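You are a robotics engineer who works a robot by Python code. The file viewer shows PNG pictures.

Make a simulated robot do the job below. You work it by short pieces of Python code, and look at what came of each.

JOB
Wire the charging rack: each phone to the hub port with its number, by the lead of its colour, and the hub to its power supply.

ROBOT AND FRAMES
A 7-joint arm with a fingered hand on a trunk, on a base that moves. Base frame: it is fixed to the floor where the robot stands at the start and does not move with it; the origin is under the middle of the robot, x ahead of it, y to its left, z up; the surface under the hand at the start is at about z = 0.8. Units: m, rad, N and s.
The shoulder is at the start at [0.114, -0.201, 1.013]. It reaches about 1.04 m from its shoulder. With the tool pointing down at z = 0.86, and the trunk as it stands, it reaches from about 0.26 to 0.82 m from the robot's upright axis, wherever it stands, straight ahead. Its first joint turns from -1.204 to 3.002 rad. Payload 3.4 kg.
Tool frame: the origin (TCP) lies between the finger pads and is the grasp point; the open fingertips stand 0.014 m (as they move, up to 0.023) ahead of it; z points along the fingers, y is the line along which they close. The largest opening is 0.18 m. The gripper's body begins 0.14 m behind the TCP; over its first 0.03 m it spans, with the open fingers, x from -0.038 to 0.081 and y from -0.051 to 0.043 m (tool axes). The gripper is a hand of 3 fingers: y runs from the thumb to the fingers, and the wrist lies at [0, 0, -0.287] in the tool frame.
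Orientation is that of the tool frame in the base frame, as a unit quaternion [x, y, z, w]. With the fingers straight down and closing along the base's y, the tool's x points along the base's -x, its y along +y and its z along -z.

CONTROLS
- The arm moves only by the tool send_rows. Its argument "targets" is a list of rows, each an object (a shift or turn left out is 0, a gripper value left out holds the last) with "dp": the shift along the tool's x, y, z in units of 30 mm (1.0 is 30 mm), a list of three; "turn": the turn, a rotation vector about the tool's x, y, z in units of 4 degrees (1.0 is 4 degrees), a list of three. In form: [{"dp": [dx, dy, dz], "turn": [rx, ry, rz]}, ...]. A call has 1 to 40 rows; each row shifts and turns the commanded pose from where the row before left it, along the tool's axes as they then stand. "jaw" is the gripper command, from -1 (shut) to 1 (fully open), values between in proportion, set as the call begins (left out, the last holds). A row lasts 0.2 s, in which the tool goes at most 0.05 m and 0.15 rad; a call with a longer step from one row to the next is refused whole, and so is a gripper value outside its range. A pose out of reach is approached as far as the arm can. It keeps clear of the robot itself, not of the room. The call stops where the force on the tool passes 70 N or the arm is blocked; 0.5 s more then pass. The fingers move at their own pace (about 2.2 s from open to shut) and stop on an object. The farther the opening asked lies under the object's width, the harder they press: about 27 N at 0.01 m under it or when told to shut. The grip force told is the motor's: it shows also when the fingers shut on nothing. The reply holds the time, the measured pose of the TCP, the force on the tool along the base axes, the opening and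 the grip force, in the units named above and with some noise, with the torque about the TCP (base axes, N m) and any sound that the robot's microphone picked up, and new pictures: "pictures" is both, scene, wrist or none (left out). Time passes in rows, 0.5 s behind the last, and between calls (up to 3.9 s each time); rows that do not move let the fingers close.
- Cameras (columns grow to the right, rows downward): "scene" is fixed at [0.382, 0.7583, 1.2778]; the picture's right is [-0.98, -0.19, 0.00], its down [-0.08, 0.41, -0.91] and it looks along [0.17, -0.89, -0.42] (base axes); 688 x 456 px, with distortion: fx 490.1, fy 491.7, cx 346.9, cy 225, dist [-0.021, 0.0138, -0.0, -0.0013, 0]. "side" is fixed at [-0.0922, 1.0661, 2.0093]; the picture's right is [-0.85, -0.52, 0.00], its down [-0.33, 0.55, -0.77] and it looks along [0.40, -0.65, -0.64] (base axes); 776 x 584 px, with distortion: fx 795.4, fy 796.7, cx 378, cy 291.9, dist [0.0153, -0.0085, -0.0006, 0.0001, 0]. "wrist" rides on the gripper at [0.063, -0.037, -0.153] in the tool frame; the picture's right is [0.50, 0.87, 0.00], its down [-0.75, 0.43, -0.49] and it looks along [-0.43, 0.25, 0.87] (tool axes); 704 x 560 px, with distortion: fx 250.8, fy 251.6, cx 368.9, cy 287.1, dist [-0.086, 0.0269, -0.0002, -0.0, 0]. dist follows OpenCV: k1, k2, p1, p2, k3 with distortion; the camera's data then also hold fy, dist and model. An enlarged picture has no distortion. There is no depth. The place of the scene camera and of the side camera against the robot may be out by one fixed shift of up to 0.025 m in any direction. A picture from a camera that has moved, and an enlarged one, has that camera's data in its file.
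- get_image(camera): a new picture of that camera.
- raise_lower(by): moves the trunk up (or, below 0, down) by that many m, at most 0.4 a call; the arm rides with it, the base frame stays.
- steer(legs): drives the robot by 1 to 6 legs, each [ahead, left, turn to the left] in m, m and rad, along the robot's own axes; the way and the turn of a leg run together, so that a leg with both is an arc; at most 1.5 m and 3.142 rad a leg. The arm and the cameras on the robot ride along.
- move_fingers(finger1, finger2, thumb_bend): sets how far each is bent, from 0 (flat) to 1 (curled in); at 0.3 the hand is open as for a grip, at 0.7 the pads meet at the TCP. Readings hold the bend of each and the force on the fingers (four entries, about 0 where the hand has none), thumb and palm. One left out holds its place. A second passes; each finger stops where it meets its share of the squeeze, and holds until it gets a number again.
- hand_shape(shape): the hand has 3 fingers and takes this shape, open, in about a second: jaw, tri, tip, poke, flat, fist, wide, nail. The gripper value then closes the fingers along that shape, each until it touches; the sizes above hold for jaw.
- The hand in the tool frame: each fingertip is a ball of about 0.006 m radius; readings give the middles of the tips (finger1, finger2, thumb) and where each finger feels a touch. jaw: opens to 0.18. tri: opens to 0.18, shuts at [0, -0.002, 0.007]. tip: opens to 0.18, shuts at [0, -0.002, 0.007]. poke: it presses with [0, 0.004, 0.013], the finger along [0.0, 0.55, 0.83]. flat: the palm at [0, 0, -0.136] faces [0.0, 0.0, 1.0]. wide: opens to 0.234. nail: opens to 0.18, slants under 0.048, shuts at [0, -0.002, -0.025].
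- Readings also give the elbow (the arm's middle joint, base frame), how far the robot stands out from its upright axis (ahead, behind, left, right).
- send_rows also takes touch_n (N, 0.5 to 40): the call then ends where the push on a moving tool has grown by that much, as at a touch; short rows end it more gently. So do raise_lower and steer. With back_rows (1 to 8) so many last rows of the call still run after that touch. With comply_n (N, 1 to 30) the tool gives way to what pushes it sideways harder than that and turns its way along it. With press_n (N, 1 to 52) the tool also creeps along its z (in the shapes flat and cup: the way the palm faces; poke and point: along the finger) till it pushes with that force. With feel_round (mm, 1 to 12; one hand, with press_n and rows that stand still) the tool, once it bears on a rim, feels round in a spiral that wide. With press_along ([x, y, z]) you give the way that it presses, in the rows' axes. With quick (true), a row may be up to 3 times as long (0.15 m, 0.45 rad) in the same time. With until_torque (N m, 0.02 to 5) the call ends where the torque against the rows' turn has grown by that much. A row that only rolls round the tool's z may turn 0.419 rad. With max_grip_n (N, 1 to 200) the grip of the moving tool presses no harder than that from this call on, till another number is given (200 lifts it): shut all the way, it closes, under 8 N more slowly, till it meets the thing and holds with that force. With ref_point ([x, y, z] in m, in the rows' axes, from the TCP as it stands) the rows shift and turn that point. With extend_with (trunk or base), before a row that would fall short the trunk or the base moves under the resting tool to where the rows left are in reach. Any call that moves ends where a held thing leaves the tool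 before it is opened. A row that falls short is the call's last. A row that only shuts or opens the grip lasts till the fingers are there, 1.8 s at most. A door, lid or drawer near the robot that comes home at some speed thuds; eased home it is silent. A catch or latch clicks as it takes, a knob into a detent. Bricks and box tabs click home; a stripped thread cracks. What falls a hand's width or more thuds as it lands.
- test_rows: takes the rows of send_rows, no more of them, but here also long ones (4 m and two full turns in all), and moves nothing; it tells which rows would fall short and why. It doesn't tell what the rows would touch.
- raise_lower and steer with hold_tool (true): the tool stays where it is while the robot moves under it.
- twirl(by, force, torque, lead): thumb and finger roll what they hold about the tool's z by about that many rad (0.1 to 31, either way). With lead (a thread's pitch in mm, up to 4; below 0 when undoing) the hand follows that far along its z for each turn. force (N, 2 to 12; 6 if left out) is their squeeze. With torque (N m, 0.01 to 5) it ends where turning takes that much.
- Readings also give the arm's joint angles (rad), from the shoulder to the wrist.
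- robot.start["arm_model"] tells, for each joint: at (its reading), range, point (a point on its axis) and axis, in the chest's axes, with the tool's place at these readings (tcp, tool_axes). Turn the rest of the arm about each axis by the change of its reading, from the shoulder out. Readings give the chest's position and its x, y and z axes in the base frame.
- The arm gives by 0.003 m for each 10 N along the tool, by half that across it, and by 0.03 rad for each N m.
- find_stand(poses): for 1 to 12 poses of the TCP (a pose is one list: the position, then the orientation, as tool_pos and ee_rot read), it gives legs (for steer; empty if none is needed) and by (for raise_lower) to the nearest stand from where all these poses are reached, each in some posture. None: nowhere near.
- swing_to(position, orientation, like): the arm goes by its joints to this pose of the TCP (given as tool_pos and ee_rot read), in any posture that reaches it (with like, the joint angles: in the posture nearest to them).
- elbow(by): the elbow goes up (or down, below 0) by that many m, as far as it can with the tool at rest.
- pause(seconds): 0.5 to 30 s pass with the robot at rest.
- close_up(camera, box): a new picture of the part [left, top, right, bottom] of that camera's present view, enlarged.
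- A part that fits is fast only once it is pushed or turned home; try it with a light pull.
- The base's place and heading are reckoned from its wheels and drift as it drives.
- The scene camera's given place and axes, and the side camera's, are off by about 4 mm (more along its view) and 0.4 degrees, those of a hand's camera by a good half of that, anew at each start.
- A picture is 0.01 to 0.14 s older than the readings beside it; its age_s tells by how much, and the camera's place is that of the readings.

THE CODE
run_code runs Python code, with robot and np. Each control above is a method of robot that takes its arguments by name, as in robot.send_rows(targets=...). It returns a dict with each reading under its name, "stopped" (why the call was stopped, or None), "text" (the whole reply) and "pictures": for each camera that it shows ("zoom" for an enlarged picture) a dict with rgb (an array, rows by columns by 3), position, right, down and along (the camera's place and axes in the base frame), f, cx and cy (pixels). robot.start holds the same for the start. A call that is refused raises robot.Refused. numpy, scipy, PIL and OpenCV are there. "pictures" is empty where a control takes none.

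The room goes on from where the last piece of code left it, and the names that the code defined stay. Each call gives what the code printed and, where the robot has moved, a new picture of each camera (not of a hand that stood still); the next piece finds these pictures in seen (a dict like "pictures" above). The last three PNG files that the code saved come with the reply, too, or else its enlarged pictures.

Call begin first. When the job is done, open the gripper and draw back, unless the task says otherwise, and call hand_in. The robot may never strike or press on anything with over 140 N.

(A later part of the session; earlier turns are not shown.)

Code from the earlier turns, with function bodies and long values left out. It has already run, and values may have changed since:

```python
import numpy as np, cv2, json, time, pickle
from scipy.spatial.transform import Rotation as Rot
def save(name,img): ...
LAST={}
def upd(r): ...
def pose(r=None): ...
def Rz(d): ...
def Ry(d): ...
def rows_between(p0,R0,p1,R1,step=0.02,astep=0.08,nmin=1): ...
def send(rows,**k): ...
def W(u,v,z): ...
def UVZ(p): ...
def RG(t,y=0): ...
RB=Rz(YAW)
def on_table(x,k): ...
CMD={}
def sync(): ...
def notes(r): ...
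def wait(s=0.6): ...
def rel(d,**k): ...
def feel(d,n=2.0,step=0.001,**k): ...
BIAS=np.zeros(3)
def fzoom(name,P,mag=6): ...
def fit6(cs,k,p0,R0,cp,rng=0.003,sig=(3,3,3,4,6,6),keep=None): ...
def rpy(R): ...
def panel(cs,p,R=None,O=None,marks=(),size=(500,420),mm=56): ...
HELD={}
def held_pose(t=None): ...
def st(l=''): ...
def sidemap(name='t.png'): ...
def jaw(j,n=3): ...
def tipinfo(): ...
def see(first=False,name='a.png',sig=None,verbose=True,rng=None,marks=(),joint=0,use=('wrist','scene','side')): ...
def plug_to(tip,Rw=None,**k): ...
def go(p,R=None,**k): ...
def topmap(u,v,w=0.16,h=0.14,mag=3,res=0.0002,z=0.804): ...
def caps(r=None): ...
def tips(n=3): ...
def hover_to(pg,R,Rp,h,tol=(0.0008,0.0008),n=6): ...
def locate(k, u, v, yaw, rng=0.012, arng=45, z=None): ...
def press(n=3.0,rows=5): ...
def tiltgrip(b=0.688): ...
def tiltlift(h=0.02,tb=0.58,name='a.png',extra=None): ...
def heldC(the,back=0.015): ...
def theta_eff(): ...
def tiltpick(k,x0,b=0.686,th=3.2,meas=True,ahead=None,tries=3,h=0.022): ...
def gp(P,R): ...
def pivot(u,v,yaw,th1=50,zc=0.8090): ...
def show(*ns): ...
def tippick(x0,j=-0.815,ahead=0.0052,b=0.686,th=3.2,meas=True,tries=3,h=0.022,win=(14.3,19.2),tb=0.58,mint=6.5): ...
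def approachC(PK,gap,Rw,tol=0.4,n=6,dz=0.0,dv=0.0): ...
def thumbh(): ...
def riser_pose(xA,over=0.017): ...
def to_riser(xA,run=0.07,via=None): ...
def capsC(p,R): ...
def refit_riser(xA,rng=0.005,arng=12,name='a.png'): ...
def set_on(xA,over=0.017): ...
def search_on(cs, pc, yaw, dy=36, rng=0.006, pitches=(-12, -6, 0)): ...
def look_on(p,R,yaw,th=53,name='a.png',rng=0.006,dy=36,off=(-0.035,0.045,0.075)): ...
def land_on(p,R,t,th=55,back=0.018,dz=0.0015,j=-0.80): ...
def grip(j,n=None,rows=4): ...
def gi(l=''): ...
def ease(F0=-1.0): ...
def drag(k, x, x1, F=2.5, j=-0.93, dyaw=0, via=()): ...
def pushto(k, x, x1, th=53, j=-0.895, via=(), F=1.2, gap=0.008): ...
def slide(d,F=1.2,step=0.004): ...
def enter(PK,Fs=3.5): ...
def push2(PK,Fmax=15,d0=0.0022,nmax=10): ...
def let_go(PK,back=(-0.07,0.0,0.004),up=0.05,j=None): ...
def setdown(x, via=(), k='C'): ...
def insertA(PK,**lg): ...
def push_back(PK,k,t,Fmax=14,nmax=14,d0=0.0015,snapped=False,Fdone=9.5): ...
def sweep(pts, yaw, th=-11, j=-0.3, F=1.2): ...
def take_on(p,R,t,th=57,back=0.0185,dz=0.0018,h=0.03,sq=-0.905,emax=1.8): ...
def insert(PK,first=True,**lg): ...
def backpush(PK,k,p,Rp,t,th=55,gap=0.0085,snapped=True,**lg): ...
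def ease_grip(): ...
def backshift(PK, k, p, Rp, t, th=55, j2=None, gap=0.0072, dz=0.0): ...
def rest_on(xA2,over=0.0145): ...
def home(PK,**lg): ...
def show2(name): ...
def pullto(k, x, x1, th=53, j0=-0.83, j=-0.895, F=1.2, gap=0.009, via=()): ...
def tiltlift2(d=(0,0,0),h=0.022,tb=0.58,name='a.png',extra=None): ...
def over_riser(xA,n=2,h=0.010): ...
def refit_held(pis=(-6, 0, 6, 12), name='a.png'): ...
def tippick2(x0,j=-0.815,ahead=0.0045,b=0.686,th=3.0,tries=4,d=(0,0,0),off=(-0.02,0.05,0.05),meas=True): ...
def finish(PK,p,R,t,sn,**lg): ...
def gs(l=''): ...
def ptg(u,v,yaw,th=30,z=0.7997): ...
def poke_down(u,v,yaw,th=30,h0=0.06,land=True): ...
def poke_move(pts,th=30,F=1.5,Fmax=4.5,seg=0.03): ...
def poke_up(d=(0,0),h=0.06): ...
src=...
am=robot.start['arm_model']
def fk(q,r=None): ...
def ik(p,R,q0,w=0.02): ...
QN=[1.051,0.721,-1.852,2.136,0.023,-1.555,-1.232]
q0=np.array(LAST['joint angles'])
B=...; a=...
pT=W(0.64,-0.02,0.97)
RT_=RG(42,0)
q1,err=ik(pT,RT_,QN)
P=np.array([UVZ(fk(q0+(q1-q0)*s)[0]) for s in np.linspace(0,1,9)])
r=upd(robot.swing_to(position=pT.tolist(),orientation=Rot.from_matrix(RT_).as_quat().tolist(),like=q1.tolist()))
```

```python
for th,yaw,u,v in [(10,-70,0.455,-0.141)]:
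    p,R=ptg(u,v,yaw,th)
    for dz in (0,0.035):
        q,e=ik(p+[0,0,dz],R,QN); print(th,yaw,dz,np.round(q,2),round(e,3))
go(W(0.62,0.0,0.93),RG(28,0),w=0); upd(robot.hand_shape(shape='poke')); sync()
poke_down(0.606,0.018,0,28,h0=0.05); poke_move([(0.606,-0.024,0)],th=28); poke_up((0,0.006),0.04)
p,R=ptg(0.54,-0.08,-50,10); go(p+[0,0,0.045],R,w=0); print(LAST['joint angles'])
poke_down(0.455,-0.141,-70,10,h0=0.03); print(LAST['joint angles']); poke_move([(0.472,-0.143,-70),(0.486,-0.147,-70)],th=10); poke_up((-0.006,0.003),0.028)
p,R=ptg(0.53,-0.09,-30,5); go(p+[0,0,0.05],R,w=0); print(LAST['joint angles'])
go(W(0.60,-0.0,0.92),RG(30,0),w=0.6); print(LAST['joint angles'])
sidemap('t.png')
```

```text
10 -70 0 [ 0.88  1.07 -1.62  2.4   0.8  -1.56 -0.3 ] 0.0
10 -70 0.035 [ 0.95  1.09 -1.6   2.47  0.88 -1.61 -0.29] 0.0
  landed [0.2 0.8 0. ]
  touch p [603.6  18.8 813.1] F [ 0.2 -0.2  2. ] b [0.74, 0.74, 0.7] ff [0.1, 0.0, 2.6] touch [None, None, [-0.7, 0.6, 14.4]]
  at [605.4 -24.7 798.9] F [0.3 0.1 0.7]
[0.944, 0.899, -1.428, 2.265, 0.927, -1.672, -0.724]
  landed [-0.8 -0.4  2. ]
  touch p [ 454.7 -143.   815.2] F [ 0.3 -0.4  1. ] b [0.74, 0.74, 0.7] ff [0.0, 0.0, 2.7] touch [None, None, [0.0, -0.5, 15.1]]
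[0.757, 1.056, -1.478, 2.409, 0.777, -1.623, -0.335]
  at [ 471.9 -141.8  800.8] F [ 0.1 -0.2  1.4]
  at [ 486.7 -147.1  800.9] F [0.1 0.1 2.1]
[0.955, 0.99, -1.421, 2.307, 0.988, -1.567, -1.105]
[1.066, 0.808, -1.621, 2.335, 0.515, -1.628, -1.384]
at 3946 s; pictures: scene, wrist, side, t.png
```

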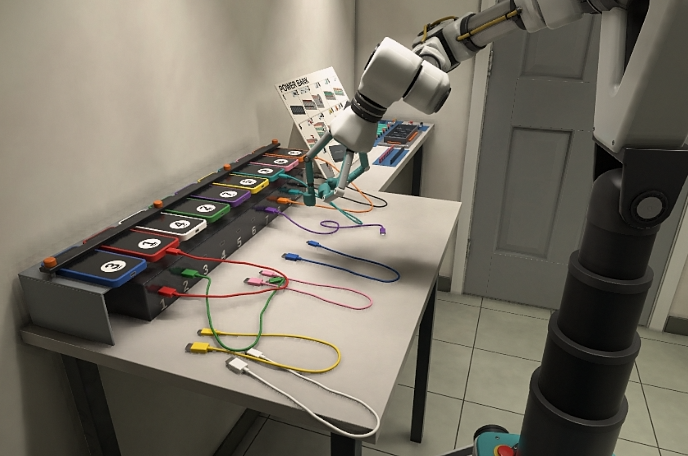

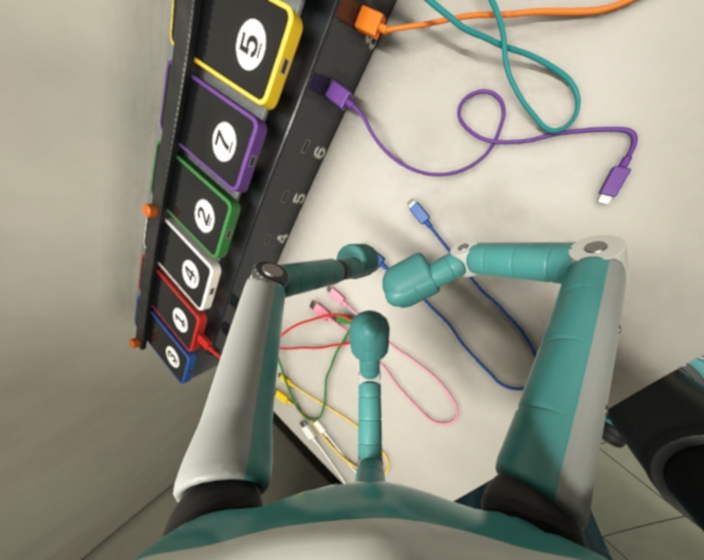

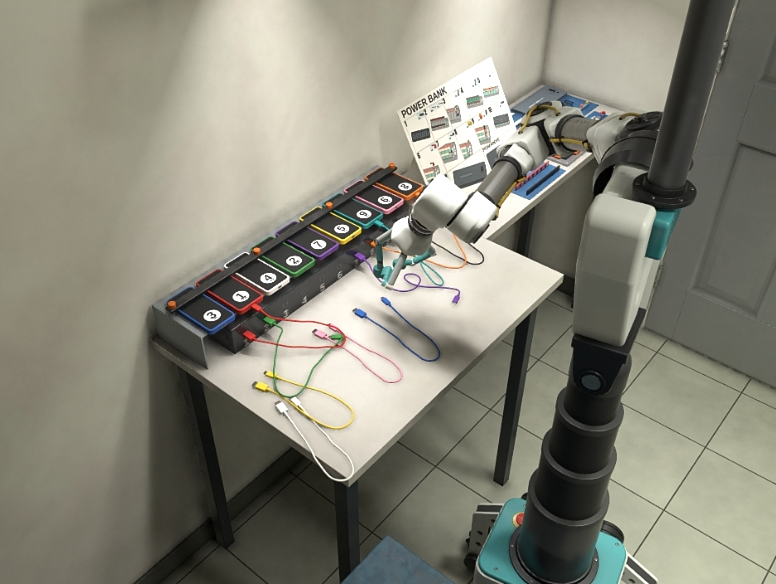

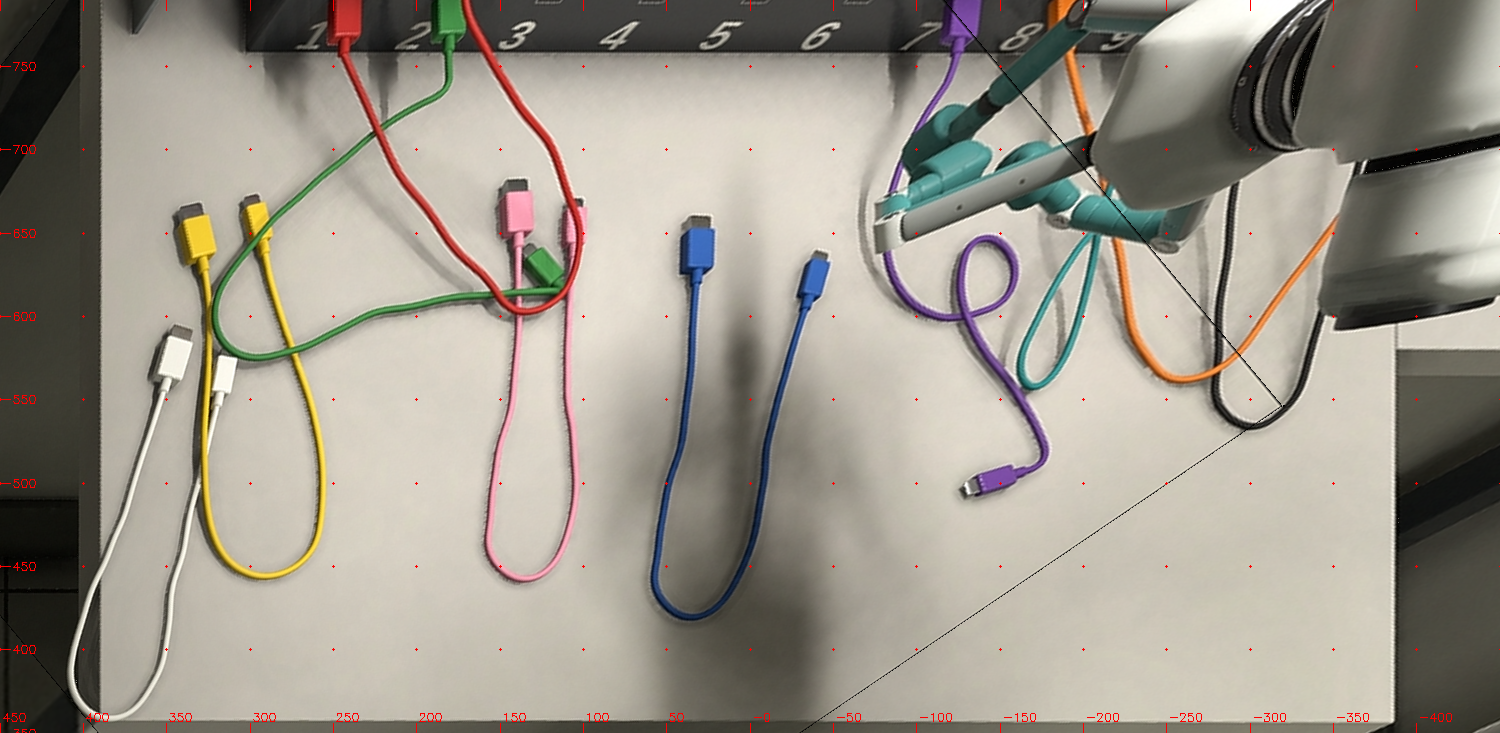

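```python
xC,s=locate('C',0.498,-0.135,105,0.01,20,z=fzoom('side',W(0.5,-0.145,0.803)))
def arc(x,phis,r=0.033,side=0.011):
    a=np.radians(x[2]); T=np.array(x[:2])-0.030*np.array([np.cos(a),np.sin(a)]); sg=np.sign(phis[0]-phis[-1]); out=[]
    for f in np.radians(phis): out.append(T+r*np.array([np.cos(f),np.sin(f)])+sg*side*np.array([-np.sin(f),np.cos(f)]))
    return out
A=arc(xC,[xC[2]+10,95,75,55,35]); print(np.round(A,3))
p,R=ptg(0.54,-0.08,-20,10); go(p+[0,0,0.045],R,w=0)
poke_down(*A[0],-20,12,h0=0.03); poke_move([(*a,-20) for a in A[1:]],th=12); poke_up((-0.004,0.005),0.028)
p,R=ptg(0.55,-0.07,-10,10); go(p+[0,0,0.06],R,w=0.5); print(LAST['joint angles'])
z=fzoom('side',W(0.53,-0.14,0.803),5); save('a.png',z['rgb'])
```

```text
locate C [ 498.4 -136.4  106.6] 0.67
[[ 0.482 -0.141]
 [ 0.493 -0.133]
 [ 0.505 -0.13 ]
 [ 0.517 -0.132]
 [ 0.528 -0.137]]
  landed [-0.   1.7  2. ]
  touch p [ 483.5 -139.4  815.2] F [0.2 0.  0.1] b [0.74, 0.74, 0.7] ff [0.0, 0.0, 0.1] touch []
  at [ 492.1 -133.5  799.3] F [-0.9 -1.2  3.2]
  at [ 505.5 -129.8  801.7] F [-1.4 -0.3  3.7]
  at [ 519.1 -130.8  800.3] F [ 0.9 -0.1  0.6]
  at [ 526.6 -137.   800.6] F [-1.4 -0.5  2.1]
[0.991, 0.967, -1.473, 2.32, 0.885, -1.546, -1.395]
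at 3968 s; pictures: scene, wrist, side, a.png
```

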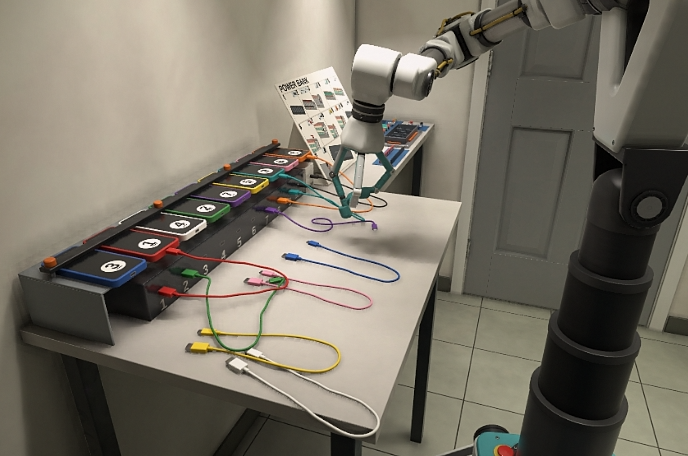

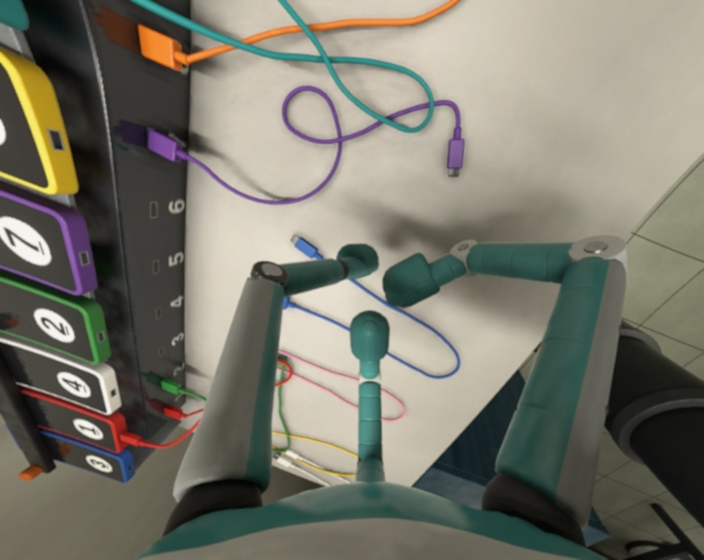

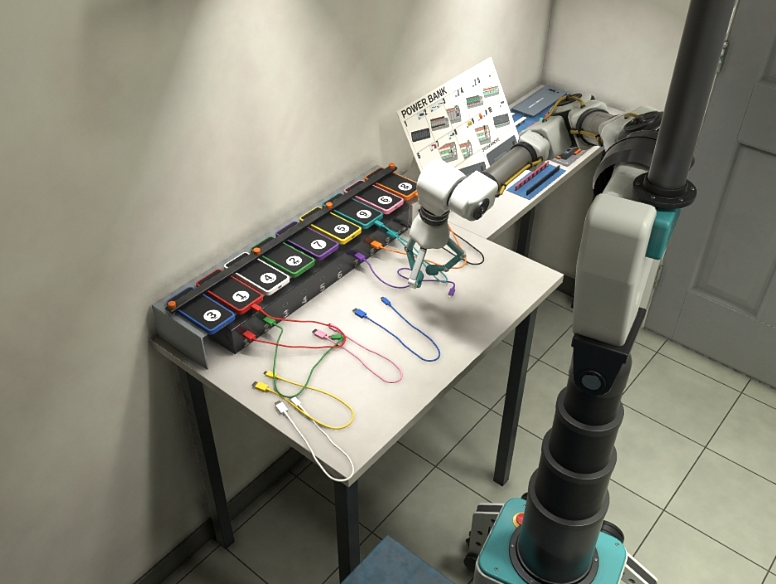

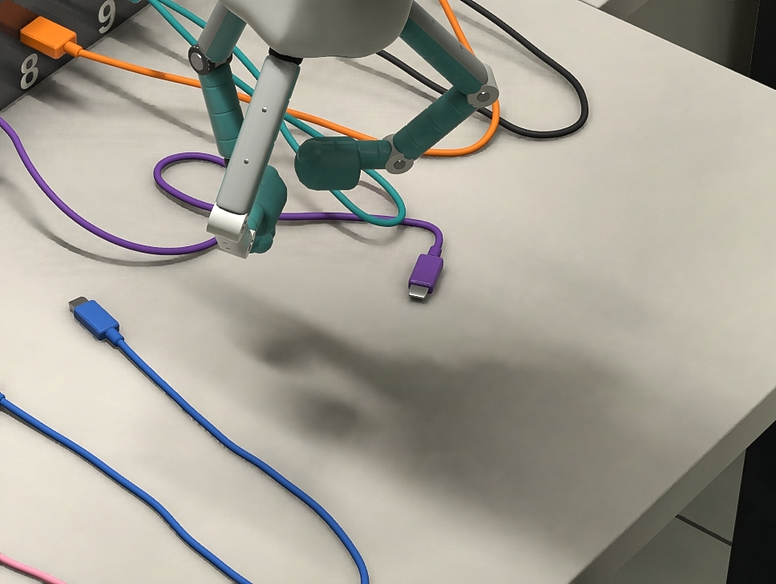

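```python
xC,s=locate('C',0.528,-0.148,100,0.012,20,z=fzoom('side',W(0.53,-0.16,0.803)))
for (u,v) in [(xC[0],xC[1]-0.01),(0.53,-0.09),(0.6,-0.1)]:
    for yaw in (80,90,100):
        p=W(u,v,0.815); R=RG(3,yaw); out=[]
        for qn in (QN,[1.6,1.3,-2.0,2.2,1.2,-1.0,-2.9],[1.0,1.6,-1.6,2.2,1.3,-1.0,-2.9]):
            q,e=ik(p,R,qn,w=0.005); out.append((e,q))
        e,q=min(out,key=lambda a:a[0]); print(u,v,yaw,np.round(q,2),round(e,3),np.round(UVZ(fk(q)[2][3]),2))
save('w.png',np.zeros((20,20,3),np.uint8))
```

```text
locate C [ 521.1 -152.5  111. ] 0.66
0.5211288390906822 -0.1624622037892043 80 [ 1.8   1.05 -2.57  2.25  1.07 -0.85 -3.  ] 0.024 [ 0.41 -0.44  1.33]
0.5211288390906822 -0.1624622037892043 90 [ 1.76  1.02 -2.57  2.28  0.94 -0.88 -3.  ] 0.277 [ 0.42 -0.43  1.33]
0.5211288390906822 -0.1624622037892043 100 [ 1.71  0.98 -2.57  2.31  0.82 -0.93 -3.  ] 0.54 [ 0.43 -0.42  1.32]
0.53 -0.09 80 [ 1.46  0.99 -2.11  2.21  1.09 -1.06 -2.98] 0.0 [ 0.43 -0.42  1.27]
0.53 -0.09 90 [ 1.8   0.81 -2.57  2.21  1.12 -0.78 -3.  ] 0.017 [ 0.47 -0.37  1.35]
0.53 -0.09 100 [ 1.77  0.79 -2.57  2.24  0.98 -0.82 -3.  ] 0.266 [ 0.47 -0.36  1.34]
0.6 -0.1 80 [ 1.83  0.74 -2.57  2.03  1.3  -0.71 -3.  ] 0.062 [ 0.48 -0.34  1.36]
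0.6 -0.1 90 [ 1.8   0.75 -2.57  2.08  1.14 -0.74 -3.  ] 0.291 [ 0.48 -0.35  1.36]
0.6 -0.1 100 [ 1.77  0.75 -2.57  2.12  1.   -0.78 -3.  ] 0.536 [ 0.48 -0.35  1.35]
at 3968 s; pictures: w.png
```

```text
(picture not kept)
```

```python
src='''
def knob(k,x,x1,j0=None,j=None,back=0.0165,F=1.5,side=+1,h0=0.03):
    # cage a lying plug crosswise (thumb on its right for side=+1) and slide or turn it to x1
    j0=j0 or {'C':-0.72,'A':-0.675}[k]; j=j or {'C':-0.785,'A':-0.74}[k]; HELD.clear(); jaw(j0,6)
    def tg(x):
        p,Rp=on_table(np.array(x,float),k); c=p-back*Rp[:,0]; c[2]=0.807; R=RG(0,x[2]-90*side); return c-BIAS-R@np.array([0,-0.0043,0.007]),R,Rp
    pg,R,Rp=tg(x); go(pg+[0,0,h0],R,step=0.01,w=0); hover_to(pg,R,Rp,0.011,(0.002,0.001))
    feel([0,0,-0.015],1.5); e=Rp.T@(pose()[0]-pg)*1000; print('  astride',np.round(e,1),tipinfo()); jaw(j,3); wait(0.5); st('  caged')
    rows=[]; pa,Ra=CMD['p'].copy(),CMD['R']; x=np.array(x,float); x1=np.array(x1,float)
    for s in np.linspace(0,1,5)[1:]:
        pg,R,Rp=tg(x+(x1-x)*s); pg[2]=pa[2]; rows=rows+rows_between(pa,Ra,pg,R,0.004,0.06); pa,Ra=pg,R
    r=send(rows,press_n=F,press_along=(CMD['R'].T@[0,0,-1.]).tolist()); notes(r); wait(0.5); sync(); st('  turned '+tipinfo())
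    jaw(j0,3); rel([0,0,0.012],step=0.004,w=0,soft=True,lrn=False); rel([0,0,0.025],w=0,soft=True)
'''
open('/workdir/lib54.py','w').write(src); exec(src)
go(W(0.56,-0.06,0.91),RG(3,10),w=0); upd(robot.hand_shape(shape='jaw')); sync(); jaw(-0.72,8)
knob('C',xC,[0.548,-0.105,35])
print(LAST['joint angles'])
go(W(0.55,-0.04,0.88),RG(10,0),w=0.6)
im=topmap(0.56,-0.12,0.16,0.2,2.5); save('a.png',im)
```

```text
astride [0.6 0.2 0.2] x [ 16.5 -16.3] h [8.5 7.5]
  caged p [ 522.5 -168.9  814.2] F [-0.  -0.1  1. ] b [0.66, 0.66, 0.66] ff [0.0, 0.9, 0.0] touch [None, [-14.3, 8.8, 14.8], None]
  turned x [ 14.4 -13.7] h [8.9 8.2] p [ 531.9 -111.8  814.7] F [-0.  -0.2  1. ] b [0.66, 0.66, 0.65] ff [0.5, 0.1, 0.1] touch [[13.7, 6.5, 14.9], None, None]
[0.885, 1.056, -1.339, 2.26, 1.068, -1.489, -0.787]
at 4000 s; pictures: scene, wrist, side, a.png
```

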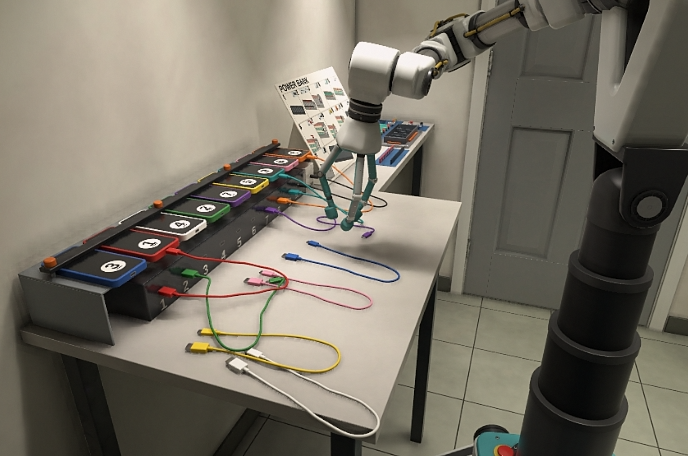

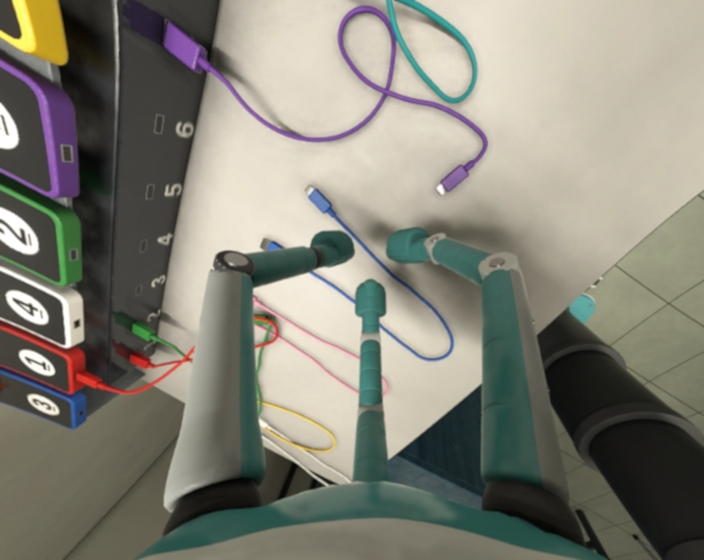

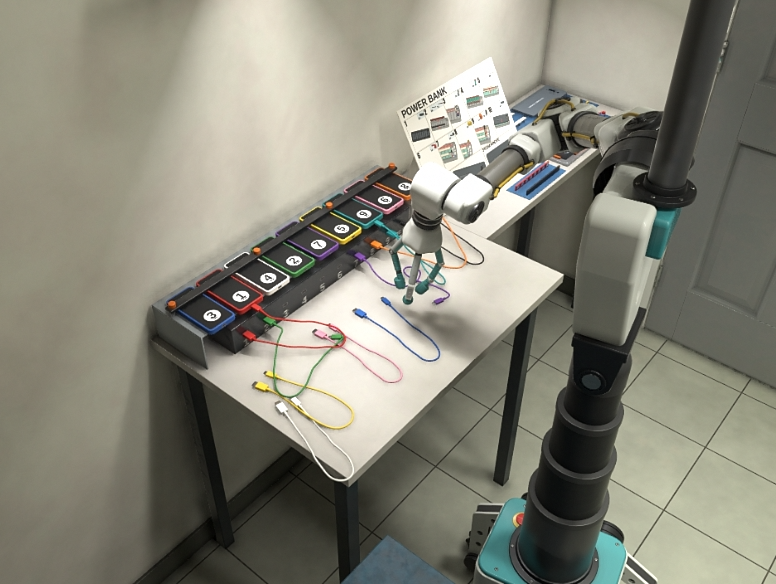

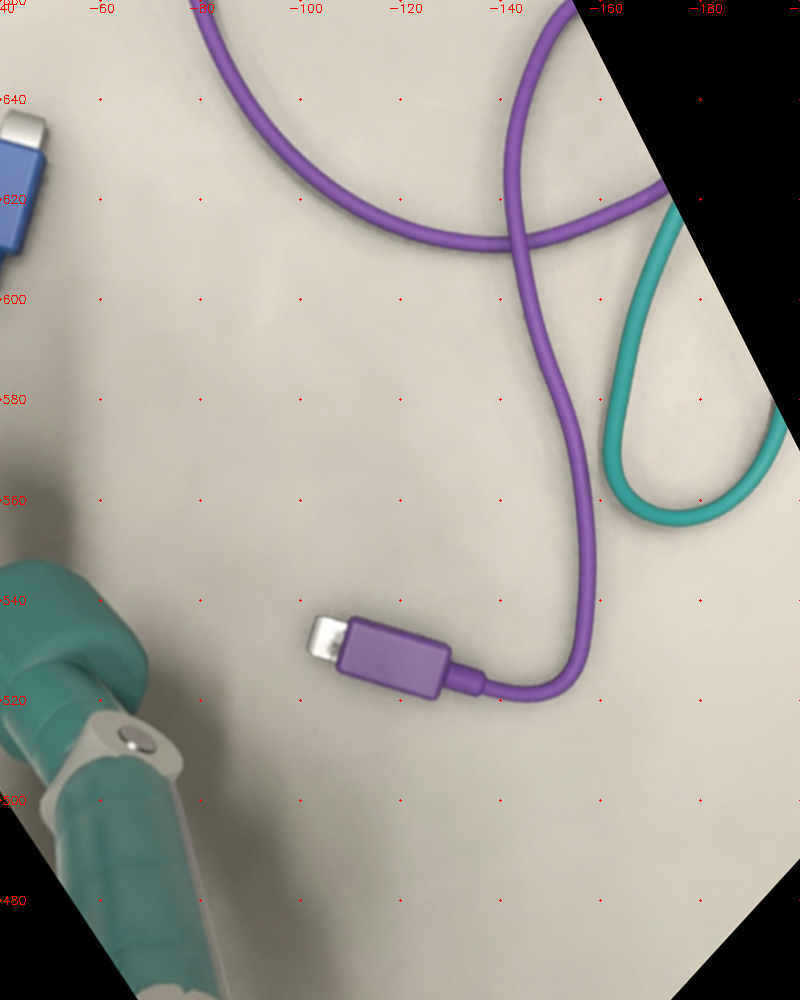

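```python
xC,s=locate('C',0.531,-0.108,75,0.008,15)
knob('C',xC,[0.562,-0.088,5])
go(W(0.56,-0.03,0.88),RG(10,0),w=0.6)
im=topmap(0.57,-0.10,0.16,0.2,2.5); save('a.png',im)
xC,s=locate('C',0.552,-0.09,45,0.015,35)
```

```text
locate C [ 531.2 -108.3   73.2] 0.62
  astride [1.  1.1 1.2] x [ 16.  -16.2] h [7.7 8.4]
!! stopped in row 3: the held thing left the tool; the commanded pose is now the measured one
  caged p [ 523.5 -122.2  815.9] F [ 0.   0.2 -0.2] b [0.66, 0.66, 0.66] ff [0.0, 0.0, 0.1] touch []
  turned x [ 14.2 -14.1] h [9.1 9.3] p [546.3 -83.5 815.4] F [-0.2  0.1  0.2] b [0.66, 0.66, 0.66] ff [0.0, 0.4, 0.3] touch []
locate C [546.  -76.6  53.1] 0.58
at 4027 s; pictures: scene, wrist, side, a.png
```

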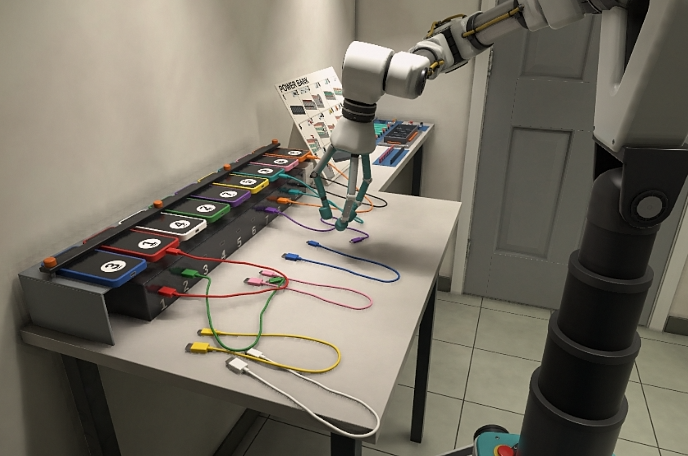

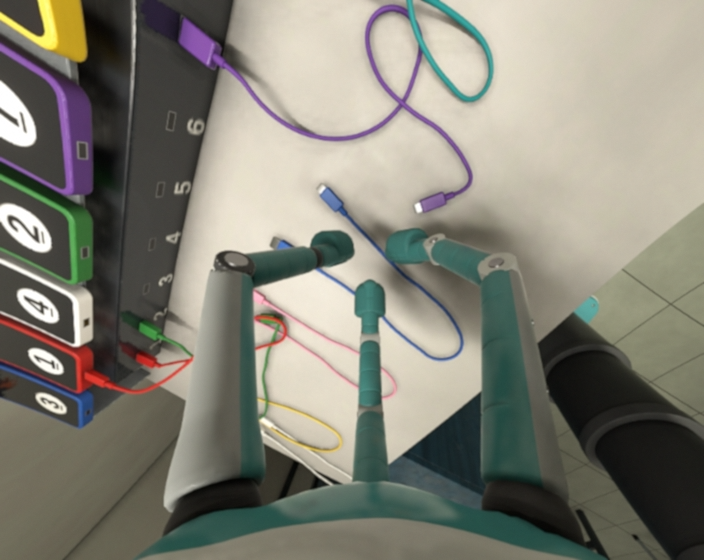

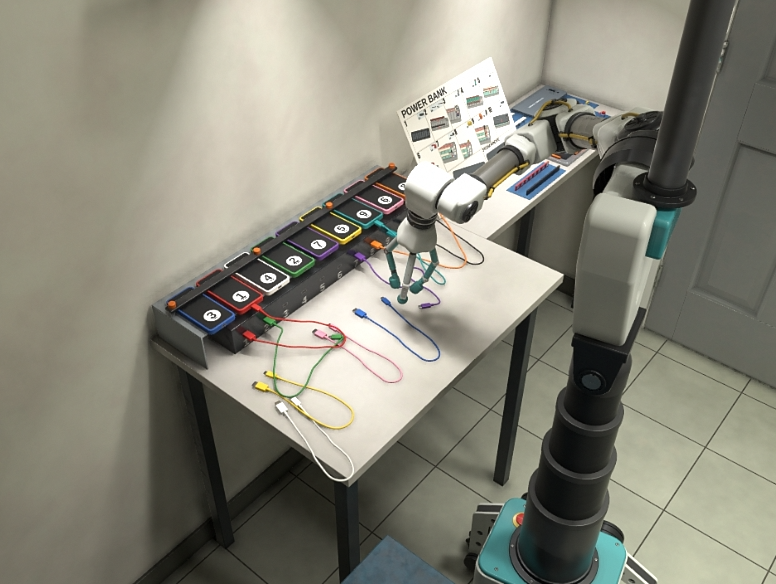

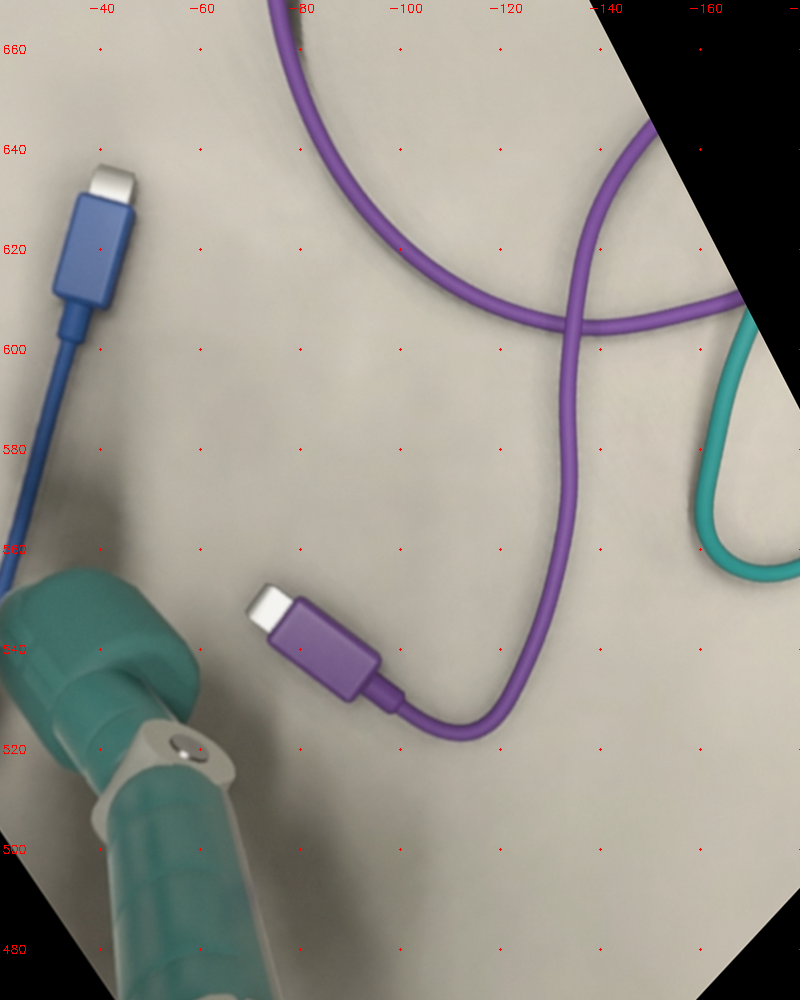

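```python
xA,s=locate('A',0.652,0.031,0,0.008,15,z=fzoom('side',W(0.64,0.031,0.803)))
PK='purple'
out=tippick2(xC,off=(-0.005,0.05,0.045)); print(LAST['joint angles'])
```

```text
locate A [650.1  32.   -1.6] 0.68
fit C [546.1 -77.   53.1] 0.58
  refit [ 0.5 -0.3 -0.1] 0.55
  landed [ 1.4 -0.2  0.6] x [ 13.2 -12.9] h [9.9 9.8]
  touch p [540.2 -86.1 816.5] F [-0.1  0.4  0.3] b [0.66, 0.66, 0.66] ff [0.0, 0.0, 0.6] touch [None, None, [0.1, -12.5, 12.0]]
  pressed x [ 13.2 -13.6] h [7.9 7.3] p [541.2 -87.2 814.5] F [0.6 0.5 2.3] b [0.66, 0.66, 0.67] ff [1.1, 0.8, 0.6] touch [[10.8, 9.9, 14.4], [-11.2, 11.3, 14.0], [0.4, -11.0, 11.8]]
no sockets seen
  tilt [ 4.5 18.8 57.4] [0.51, 0.52, 0.53] tips in plug frame [[-17.9, -11.1, 0.9], [-16.8, 14.8, -0.4], [3.5, 1.0, 9.0]]
  closed x [  8.4 -11.1] h [9.3 7.8] p [540.5 -86.1 815. ] F [-0.1  1.3  3.2] b [0.69, 0.67, 0.66] ff [5.5, 5.8, 0.1] touch [[5.0, 7.0, 10.3], [-7.2, 9.1, 7.8], None]
  again [541.6 -86.3  66.1] 0.52
  refit [-0.1  0.2  0.3] 0.56
  landed [-0.6  1.9  0.1] x [ 12.6 -13. ] h [8.9 9.2]
  touch p [535.2 -95.6 816.1] F [0.3 0.1 0.2] b [0.66, 0.66, 0.66] ff [0.1, 0.0, 0.4] touch [None, None, [-0.3, -12.1, 12.4]]
  pressed x [ 12.6 -12.4] h [6.4 7. ] p [533.8 -94.8 813.5] F [-0.1 -0.2  3.4] b [0.66, 0.67, 0.66] ff [0.1, 3.4, 0.3] touch [None, [-10.3, 10.9, 14.7], [0.1, -12.2, 11.9]]
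no sockets seen
  tilt [ 4.  17.5 64.9] [0.39, 0.5, 0.51] tips in plug frame [[-18.2, -10.4, -1.6], [-17.5, 14.6, -3.4], [2.5, 2.6, 5.2]]
  closed x [  9.7 -11.7] h [5.8 5.3] p [534.5 -94.8 813.4] F [1.1 0.  2.8] b [0.68, 0.68, 0.66] ff [5.3, 6.0, 1.1] touch [[5.3, 5.4, 8.2], [-7.2, 6.3, 9.1], [0.6, -11.1, 9.3]]
  up x [11.7 -9.4] h [11.1 13.3] p [534.5 -95.5 820.1] F [-0.2 -0.4 -0.2] b [0.67, 0.68, 0.66] ff [3.4, 3.4, 0.1] touch [[7.5, 6.0, 8.3], [-4.9, 6.5, 8.3], None]
  up x [  9.7 -10. ] h [29.5 28.1] p [534.2 -95.  837. ] F [ 0.1 -0.1  0.1] b [0.68, 0.67, 0.57] ff [4.2, 4.2, 0.0] touch [[6.4, 5.4, 8.4], [-6.3, 5.7, 7.4], None]
no sockets seen
  t [0. 0. 0.] 0 tip [541.57 -81.6  824.79] rpy [-0.9  3.3 65.6] slip [-1.  -1.3  1.1] [0.48, 0.36, 0.32]
  grip [-14.8   1.1   2.5]
[1.082, 1.056, -1.607, 2.248, 1.058, -1.325, -2.836]
at 4080 s; pictures: scene, wrist, side, a.png
```

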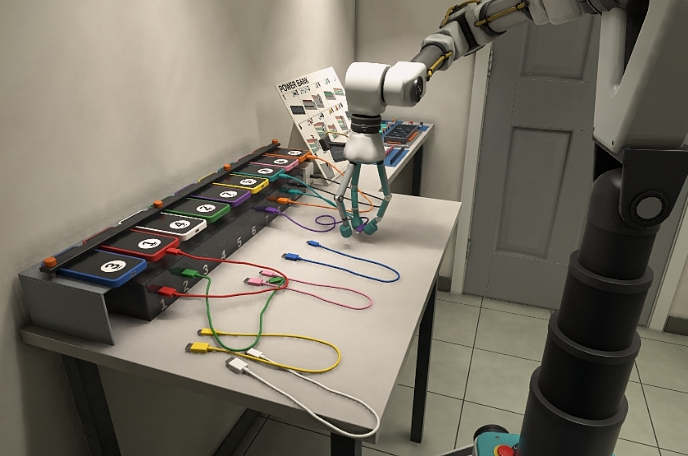

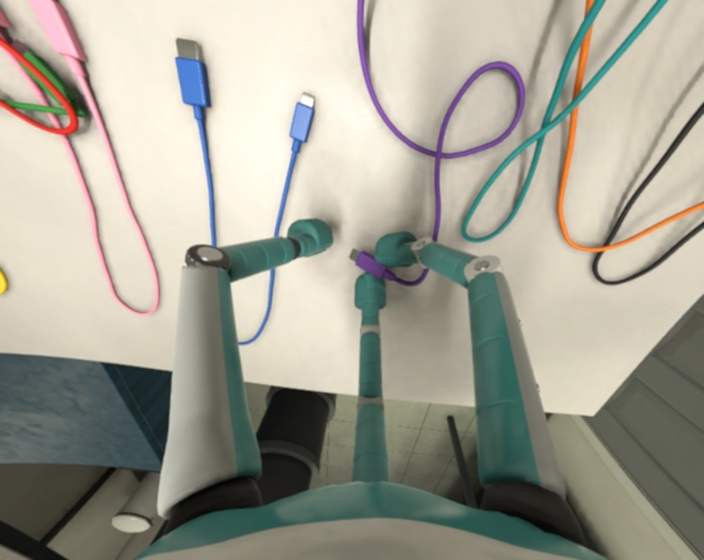

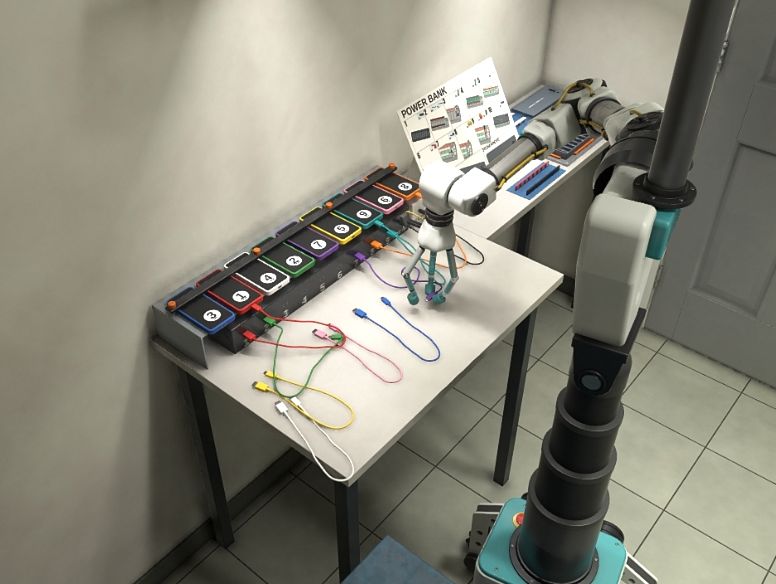

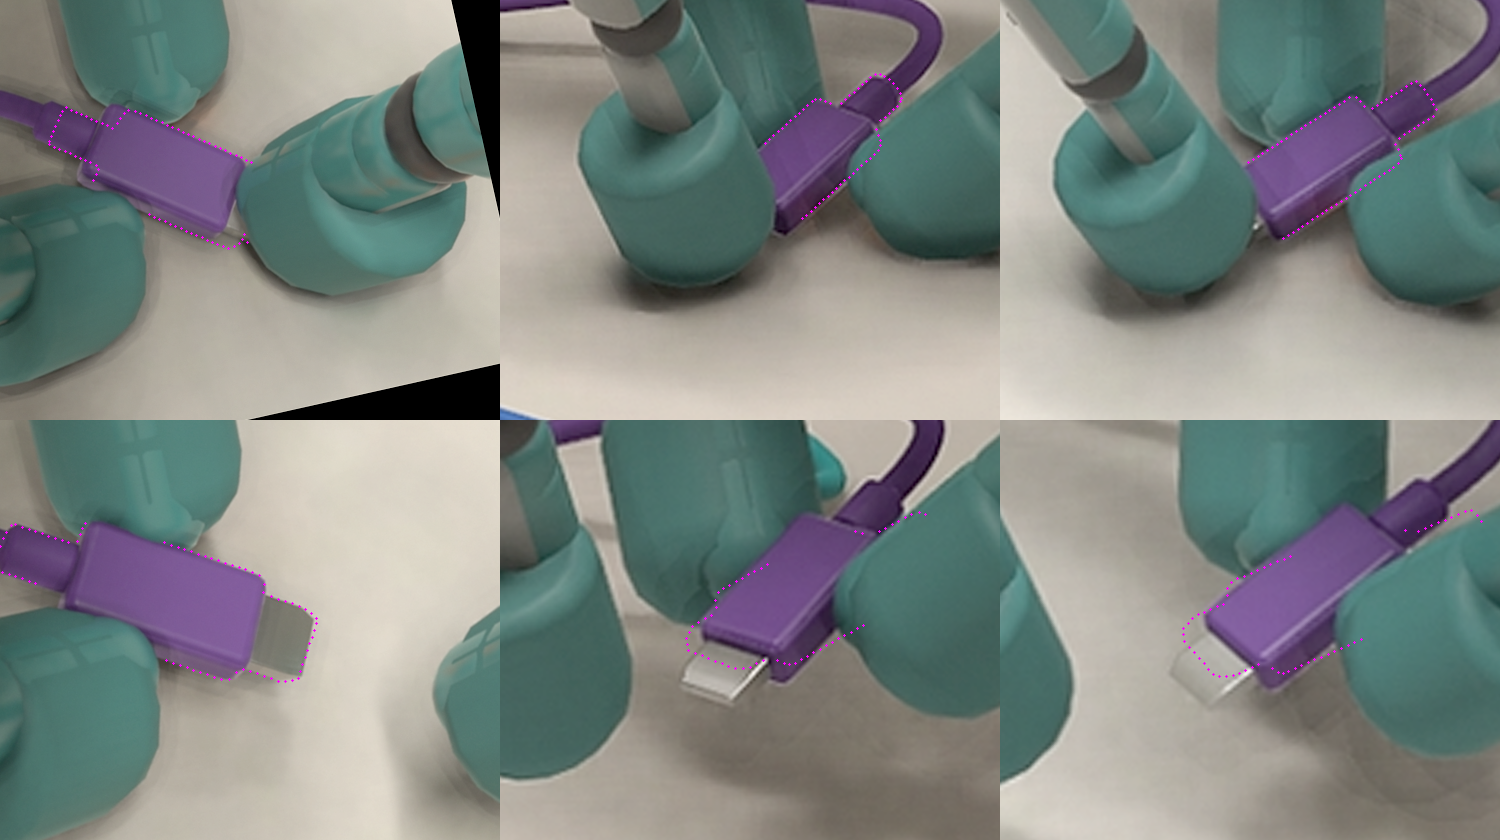

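```python
src='''
def refit_held(pis=(-6,0,6,12),name='a.png',ya=None):
    pt,Rt=pose(); t=HELD['t']; p0,R0=held_pose(t); k=HELD['k']; best=[]
    if ya is None: ya=rpy(Rt@HELD['Rp0'])[2] if 'Rp0' in HELD else rpy(R0)[2]
    Gw=p0-0.012*R0[:,0]
    for pi in pis:
        Rn=RB@Rz(ya)@Ry(pi)
        for pn in (p0,Gw+0.012*Rn[:,0]):
            p,R,q,O=fit6(HELD['cs'],k,pn,Rn,caps(),rng=0.0018,sig=(2,2,2,6,6,6))
            best.append((sum(x[1]*w for x,w in zip(q,(1.3,1,1))),p,R,O,q))
    s,p,R,O,q=max(best,key=lambda b:b[0]); HELD['img']=panel(HELD['cs'],p,R,O)
    if name: save(name,HELD['img'])
    HELD['p']=Rt.T@(p-t-pt); HELD['R']=Rt.T@R
    print('  refit',rpy(R),[x[1] for x in q],'grip',np.round(HELD['R'].T@(HELD['G']-HELD['p'])*1000,1),'theta',round(theta_eff(),1))
'''
open('/workdir/lib55.py','w').write(src); exec(src)
refit_held(pis=(10,18,25))
plug_to(W(0.585,-0.04,0.842),RB@Rz(35)@Ry(8),step=0.006,w=0)
plug_to(W(0.645,0.02,0.845),RB@Rz(-10),step=0.006,w=0)
plug_to(W(0.668,0.03,0.84),RB@Rz(-38),step=0.005,w=1.0); st(tipinfo())
plug_to(W(0.655,0.032,0.832),RB@Rz(-2),step=0.005); st(tipinfo())
see(True,None,rng=0.003,sig=(2,2,2,5,8,6)); refit_held(pis=(-8,0,8))
```

```text
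refit [ 6.3 18.8 71.7] [0.53, 0.4, 0.37] grip [-15.2   2.1  -0.4] theta 21.5
x [  9.7 -10. ] h [41.2 38.2] p [658.   41.9 849.4] F [ 0.2 -0.2  0.2] b [0.68, 0.67, 0.57] ff [4.3, 4.2, 0.0] touch [[6.5, 4.9, 7.5], [-5.6, 6.8, 7.6], None]
x [  9.7 -10. ] h [34.4 31.2] p [636.5  35.  842.5] F [-0.2  0.1  0. ] b [0.68, 0.67, 0.57] ff [4.2, 4.1, 0.0] touch [[6.7, 4.6, 8.6], [-6.4, 5.5, 8.4], None]
  t [ 1.3 -0.1  0.8] 3 tip [658.18  35.21 832.73] rpy [-3.9  1.  -2.3] slip [ 1.5  3.7 -0.4] [0.46, 0.61, 0.55]
  refit [-4.   0.9 -2.4] [0.46, 0.61, 0.56] grip [-16.7  -1.5   0.1] theta 22.1
at 4093 s; pictures: scene, wrist, side, a.png
```

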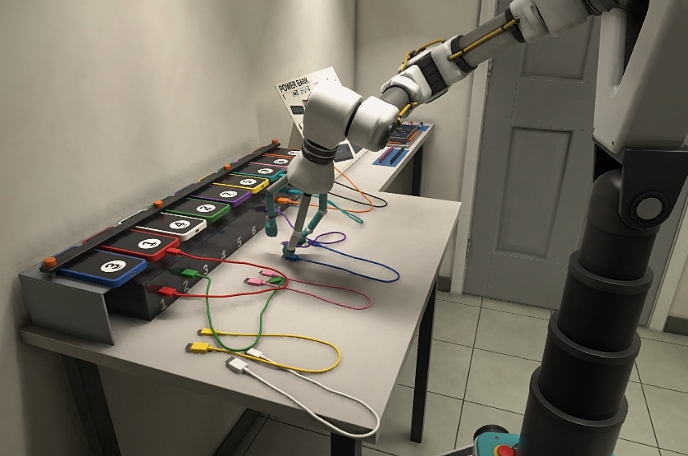

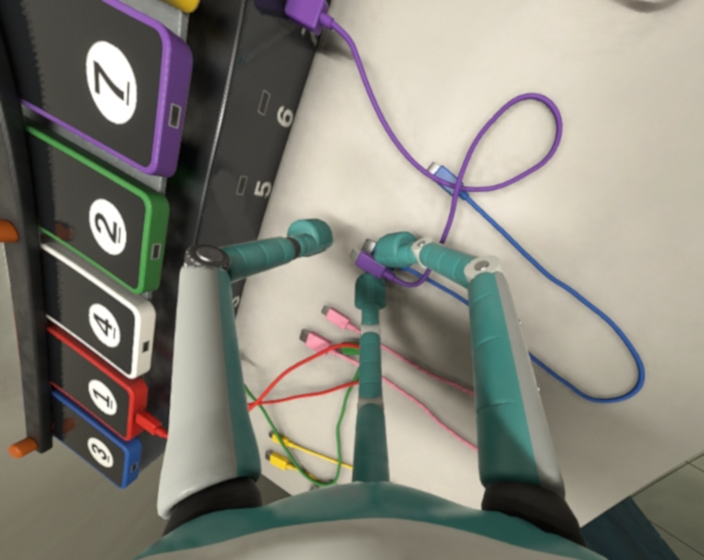

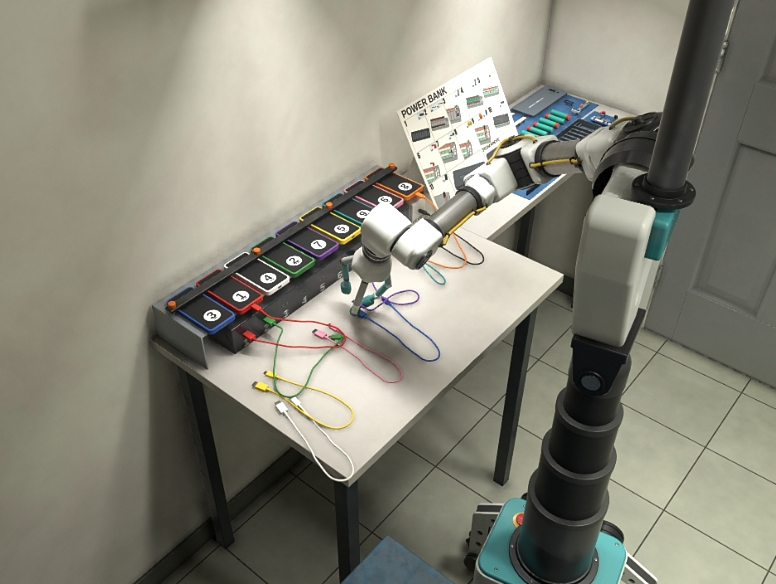

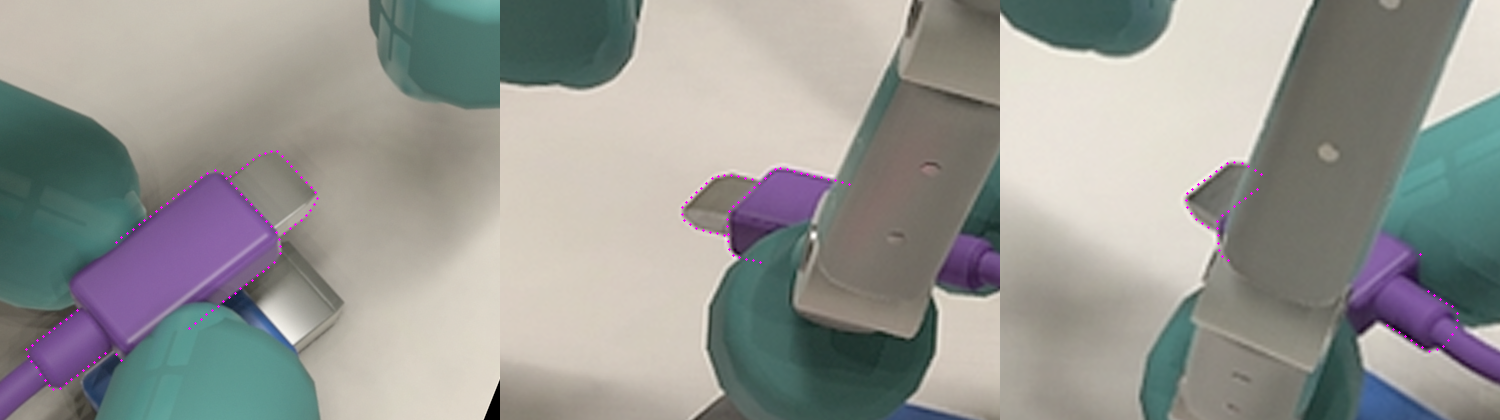

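```python
xA2=over_riser(xA)
p,R,t=rest_on(xA2,over=0.013)
```

```text
t [-0.   0.7  0.1] 3 tip [647.93  32.86 821.21] rpy [-0.4  0.2 -1.7] slip [-0.6 -0.6 -0.1] [0.47, 0.61, 0.55]
  riser [649.9  32.   -1.7] 0.51
  t [ 0.8 -0.1  0.3] 3 tip [649.21  31.9  822.03] rpy [-0.6 -0.4 -1.6] slip [0.9 1.2 0.4] [0.47, 0.62, 0.56]
  riser [650.   31.8  -1.7] 0.48
  set [-0.7 -0.4  1.9] stopped in row 5: the force on the tool changed by as much as was asked; the commanded pose now lies on the row's line, as far along as the tool got
  down x [10.6 -9.3] h [12.4 13.8] p [623.4  29.8 821.9] F [ 0.2 -0.1  0.1] b [0.67, 0.68, 0.57] ff [3.5, 3.6, 0.0] touch [[5.6, 7.0, 7.4], [-5.8, 4.9, 6.7], None]
  open x [ 14.8 -14.1] h [12.  11.6] p [623.4  29.9 821.9] F [-0.2  0.1  0.1] b [0.65, 0.65, 0.57] ff [0.0, 0.0, 0.1] touch []
  on riser [647.3  32.4 807.6] [13.9 -1.7  3.4] [0.31, 0.47, 0.58] t [0.1 1.2 0.4] 4
  C front in A frame [-2.8  0.5  4.3] pinch [-20.7  -1.1   3.7]
at 4111 s; pictures: scene, wrist, side, a.png
```

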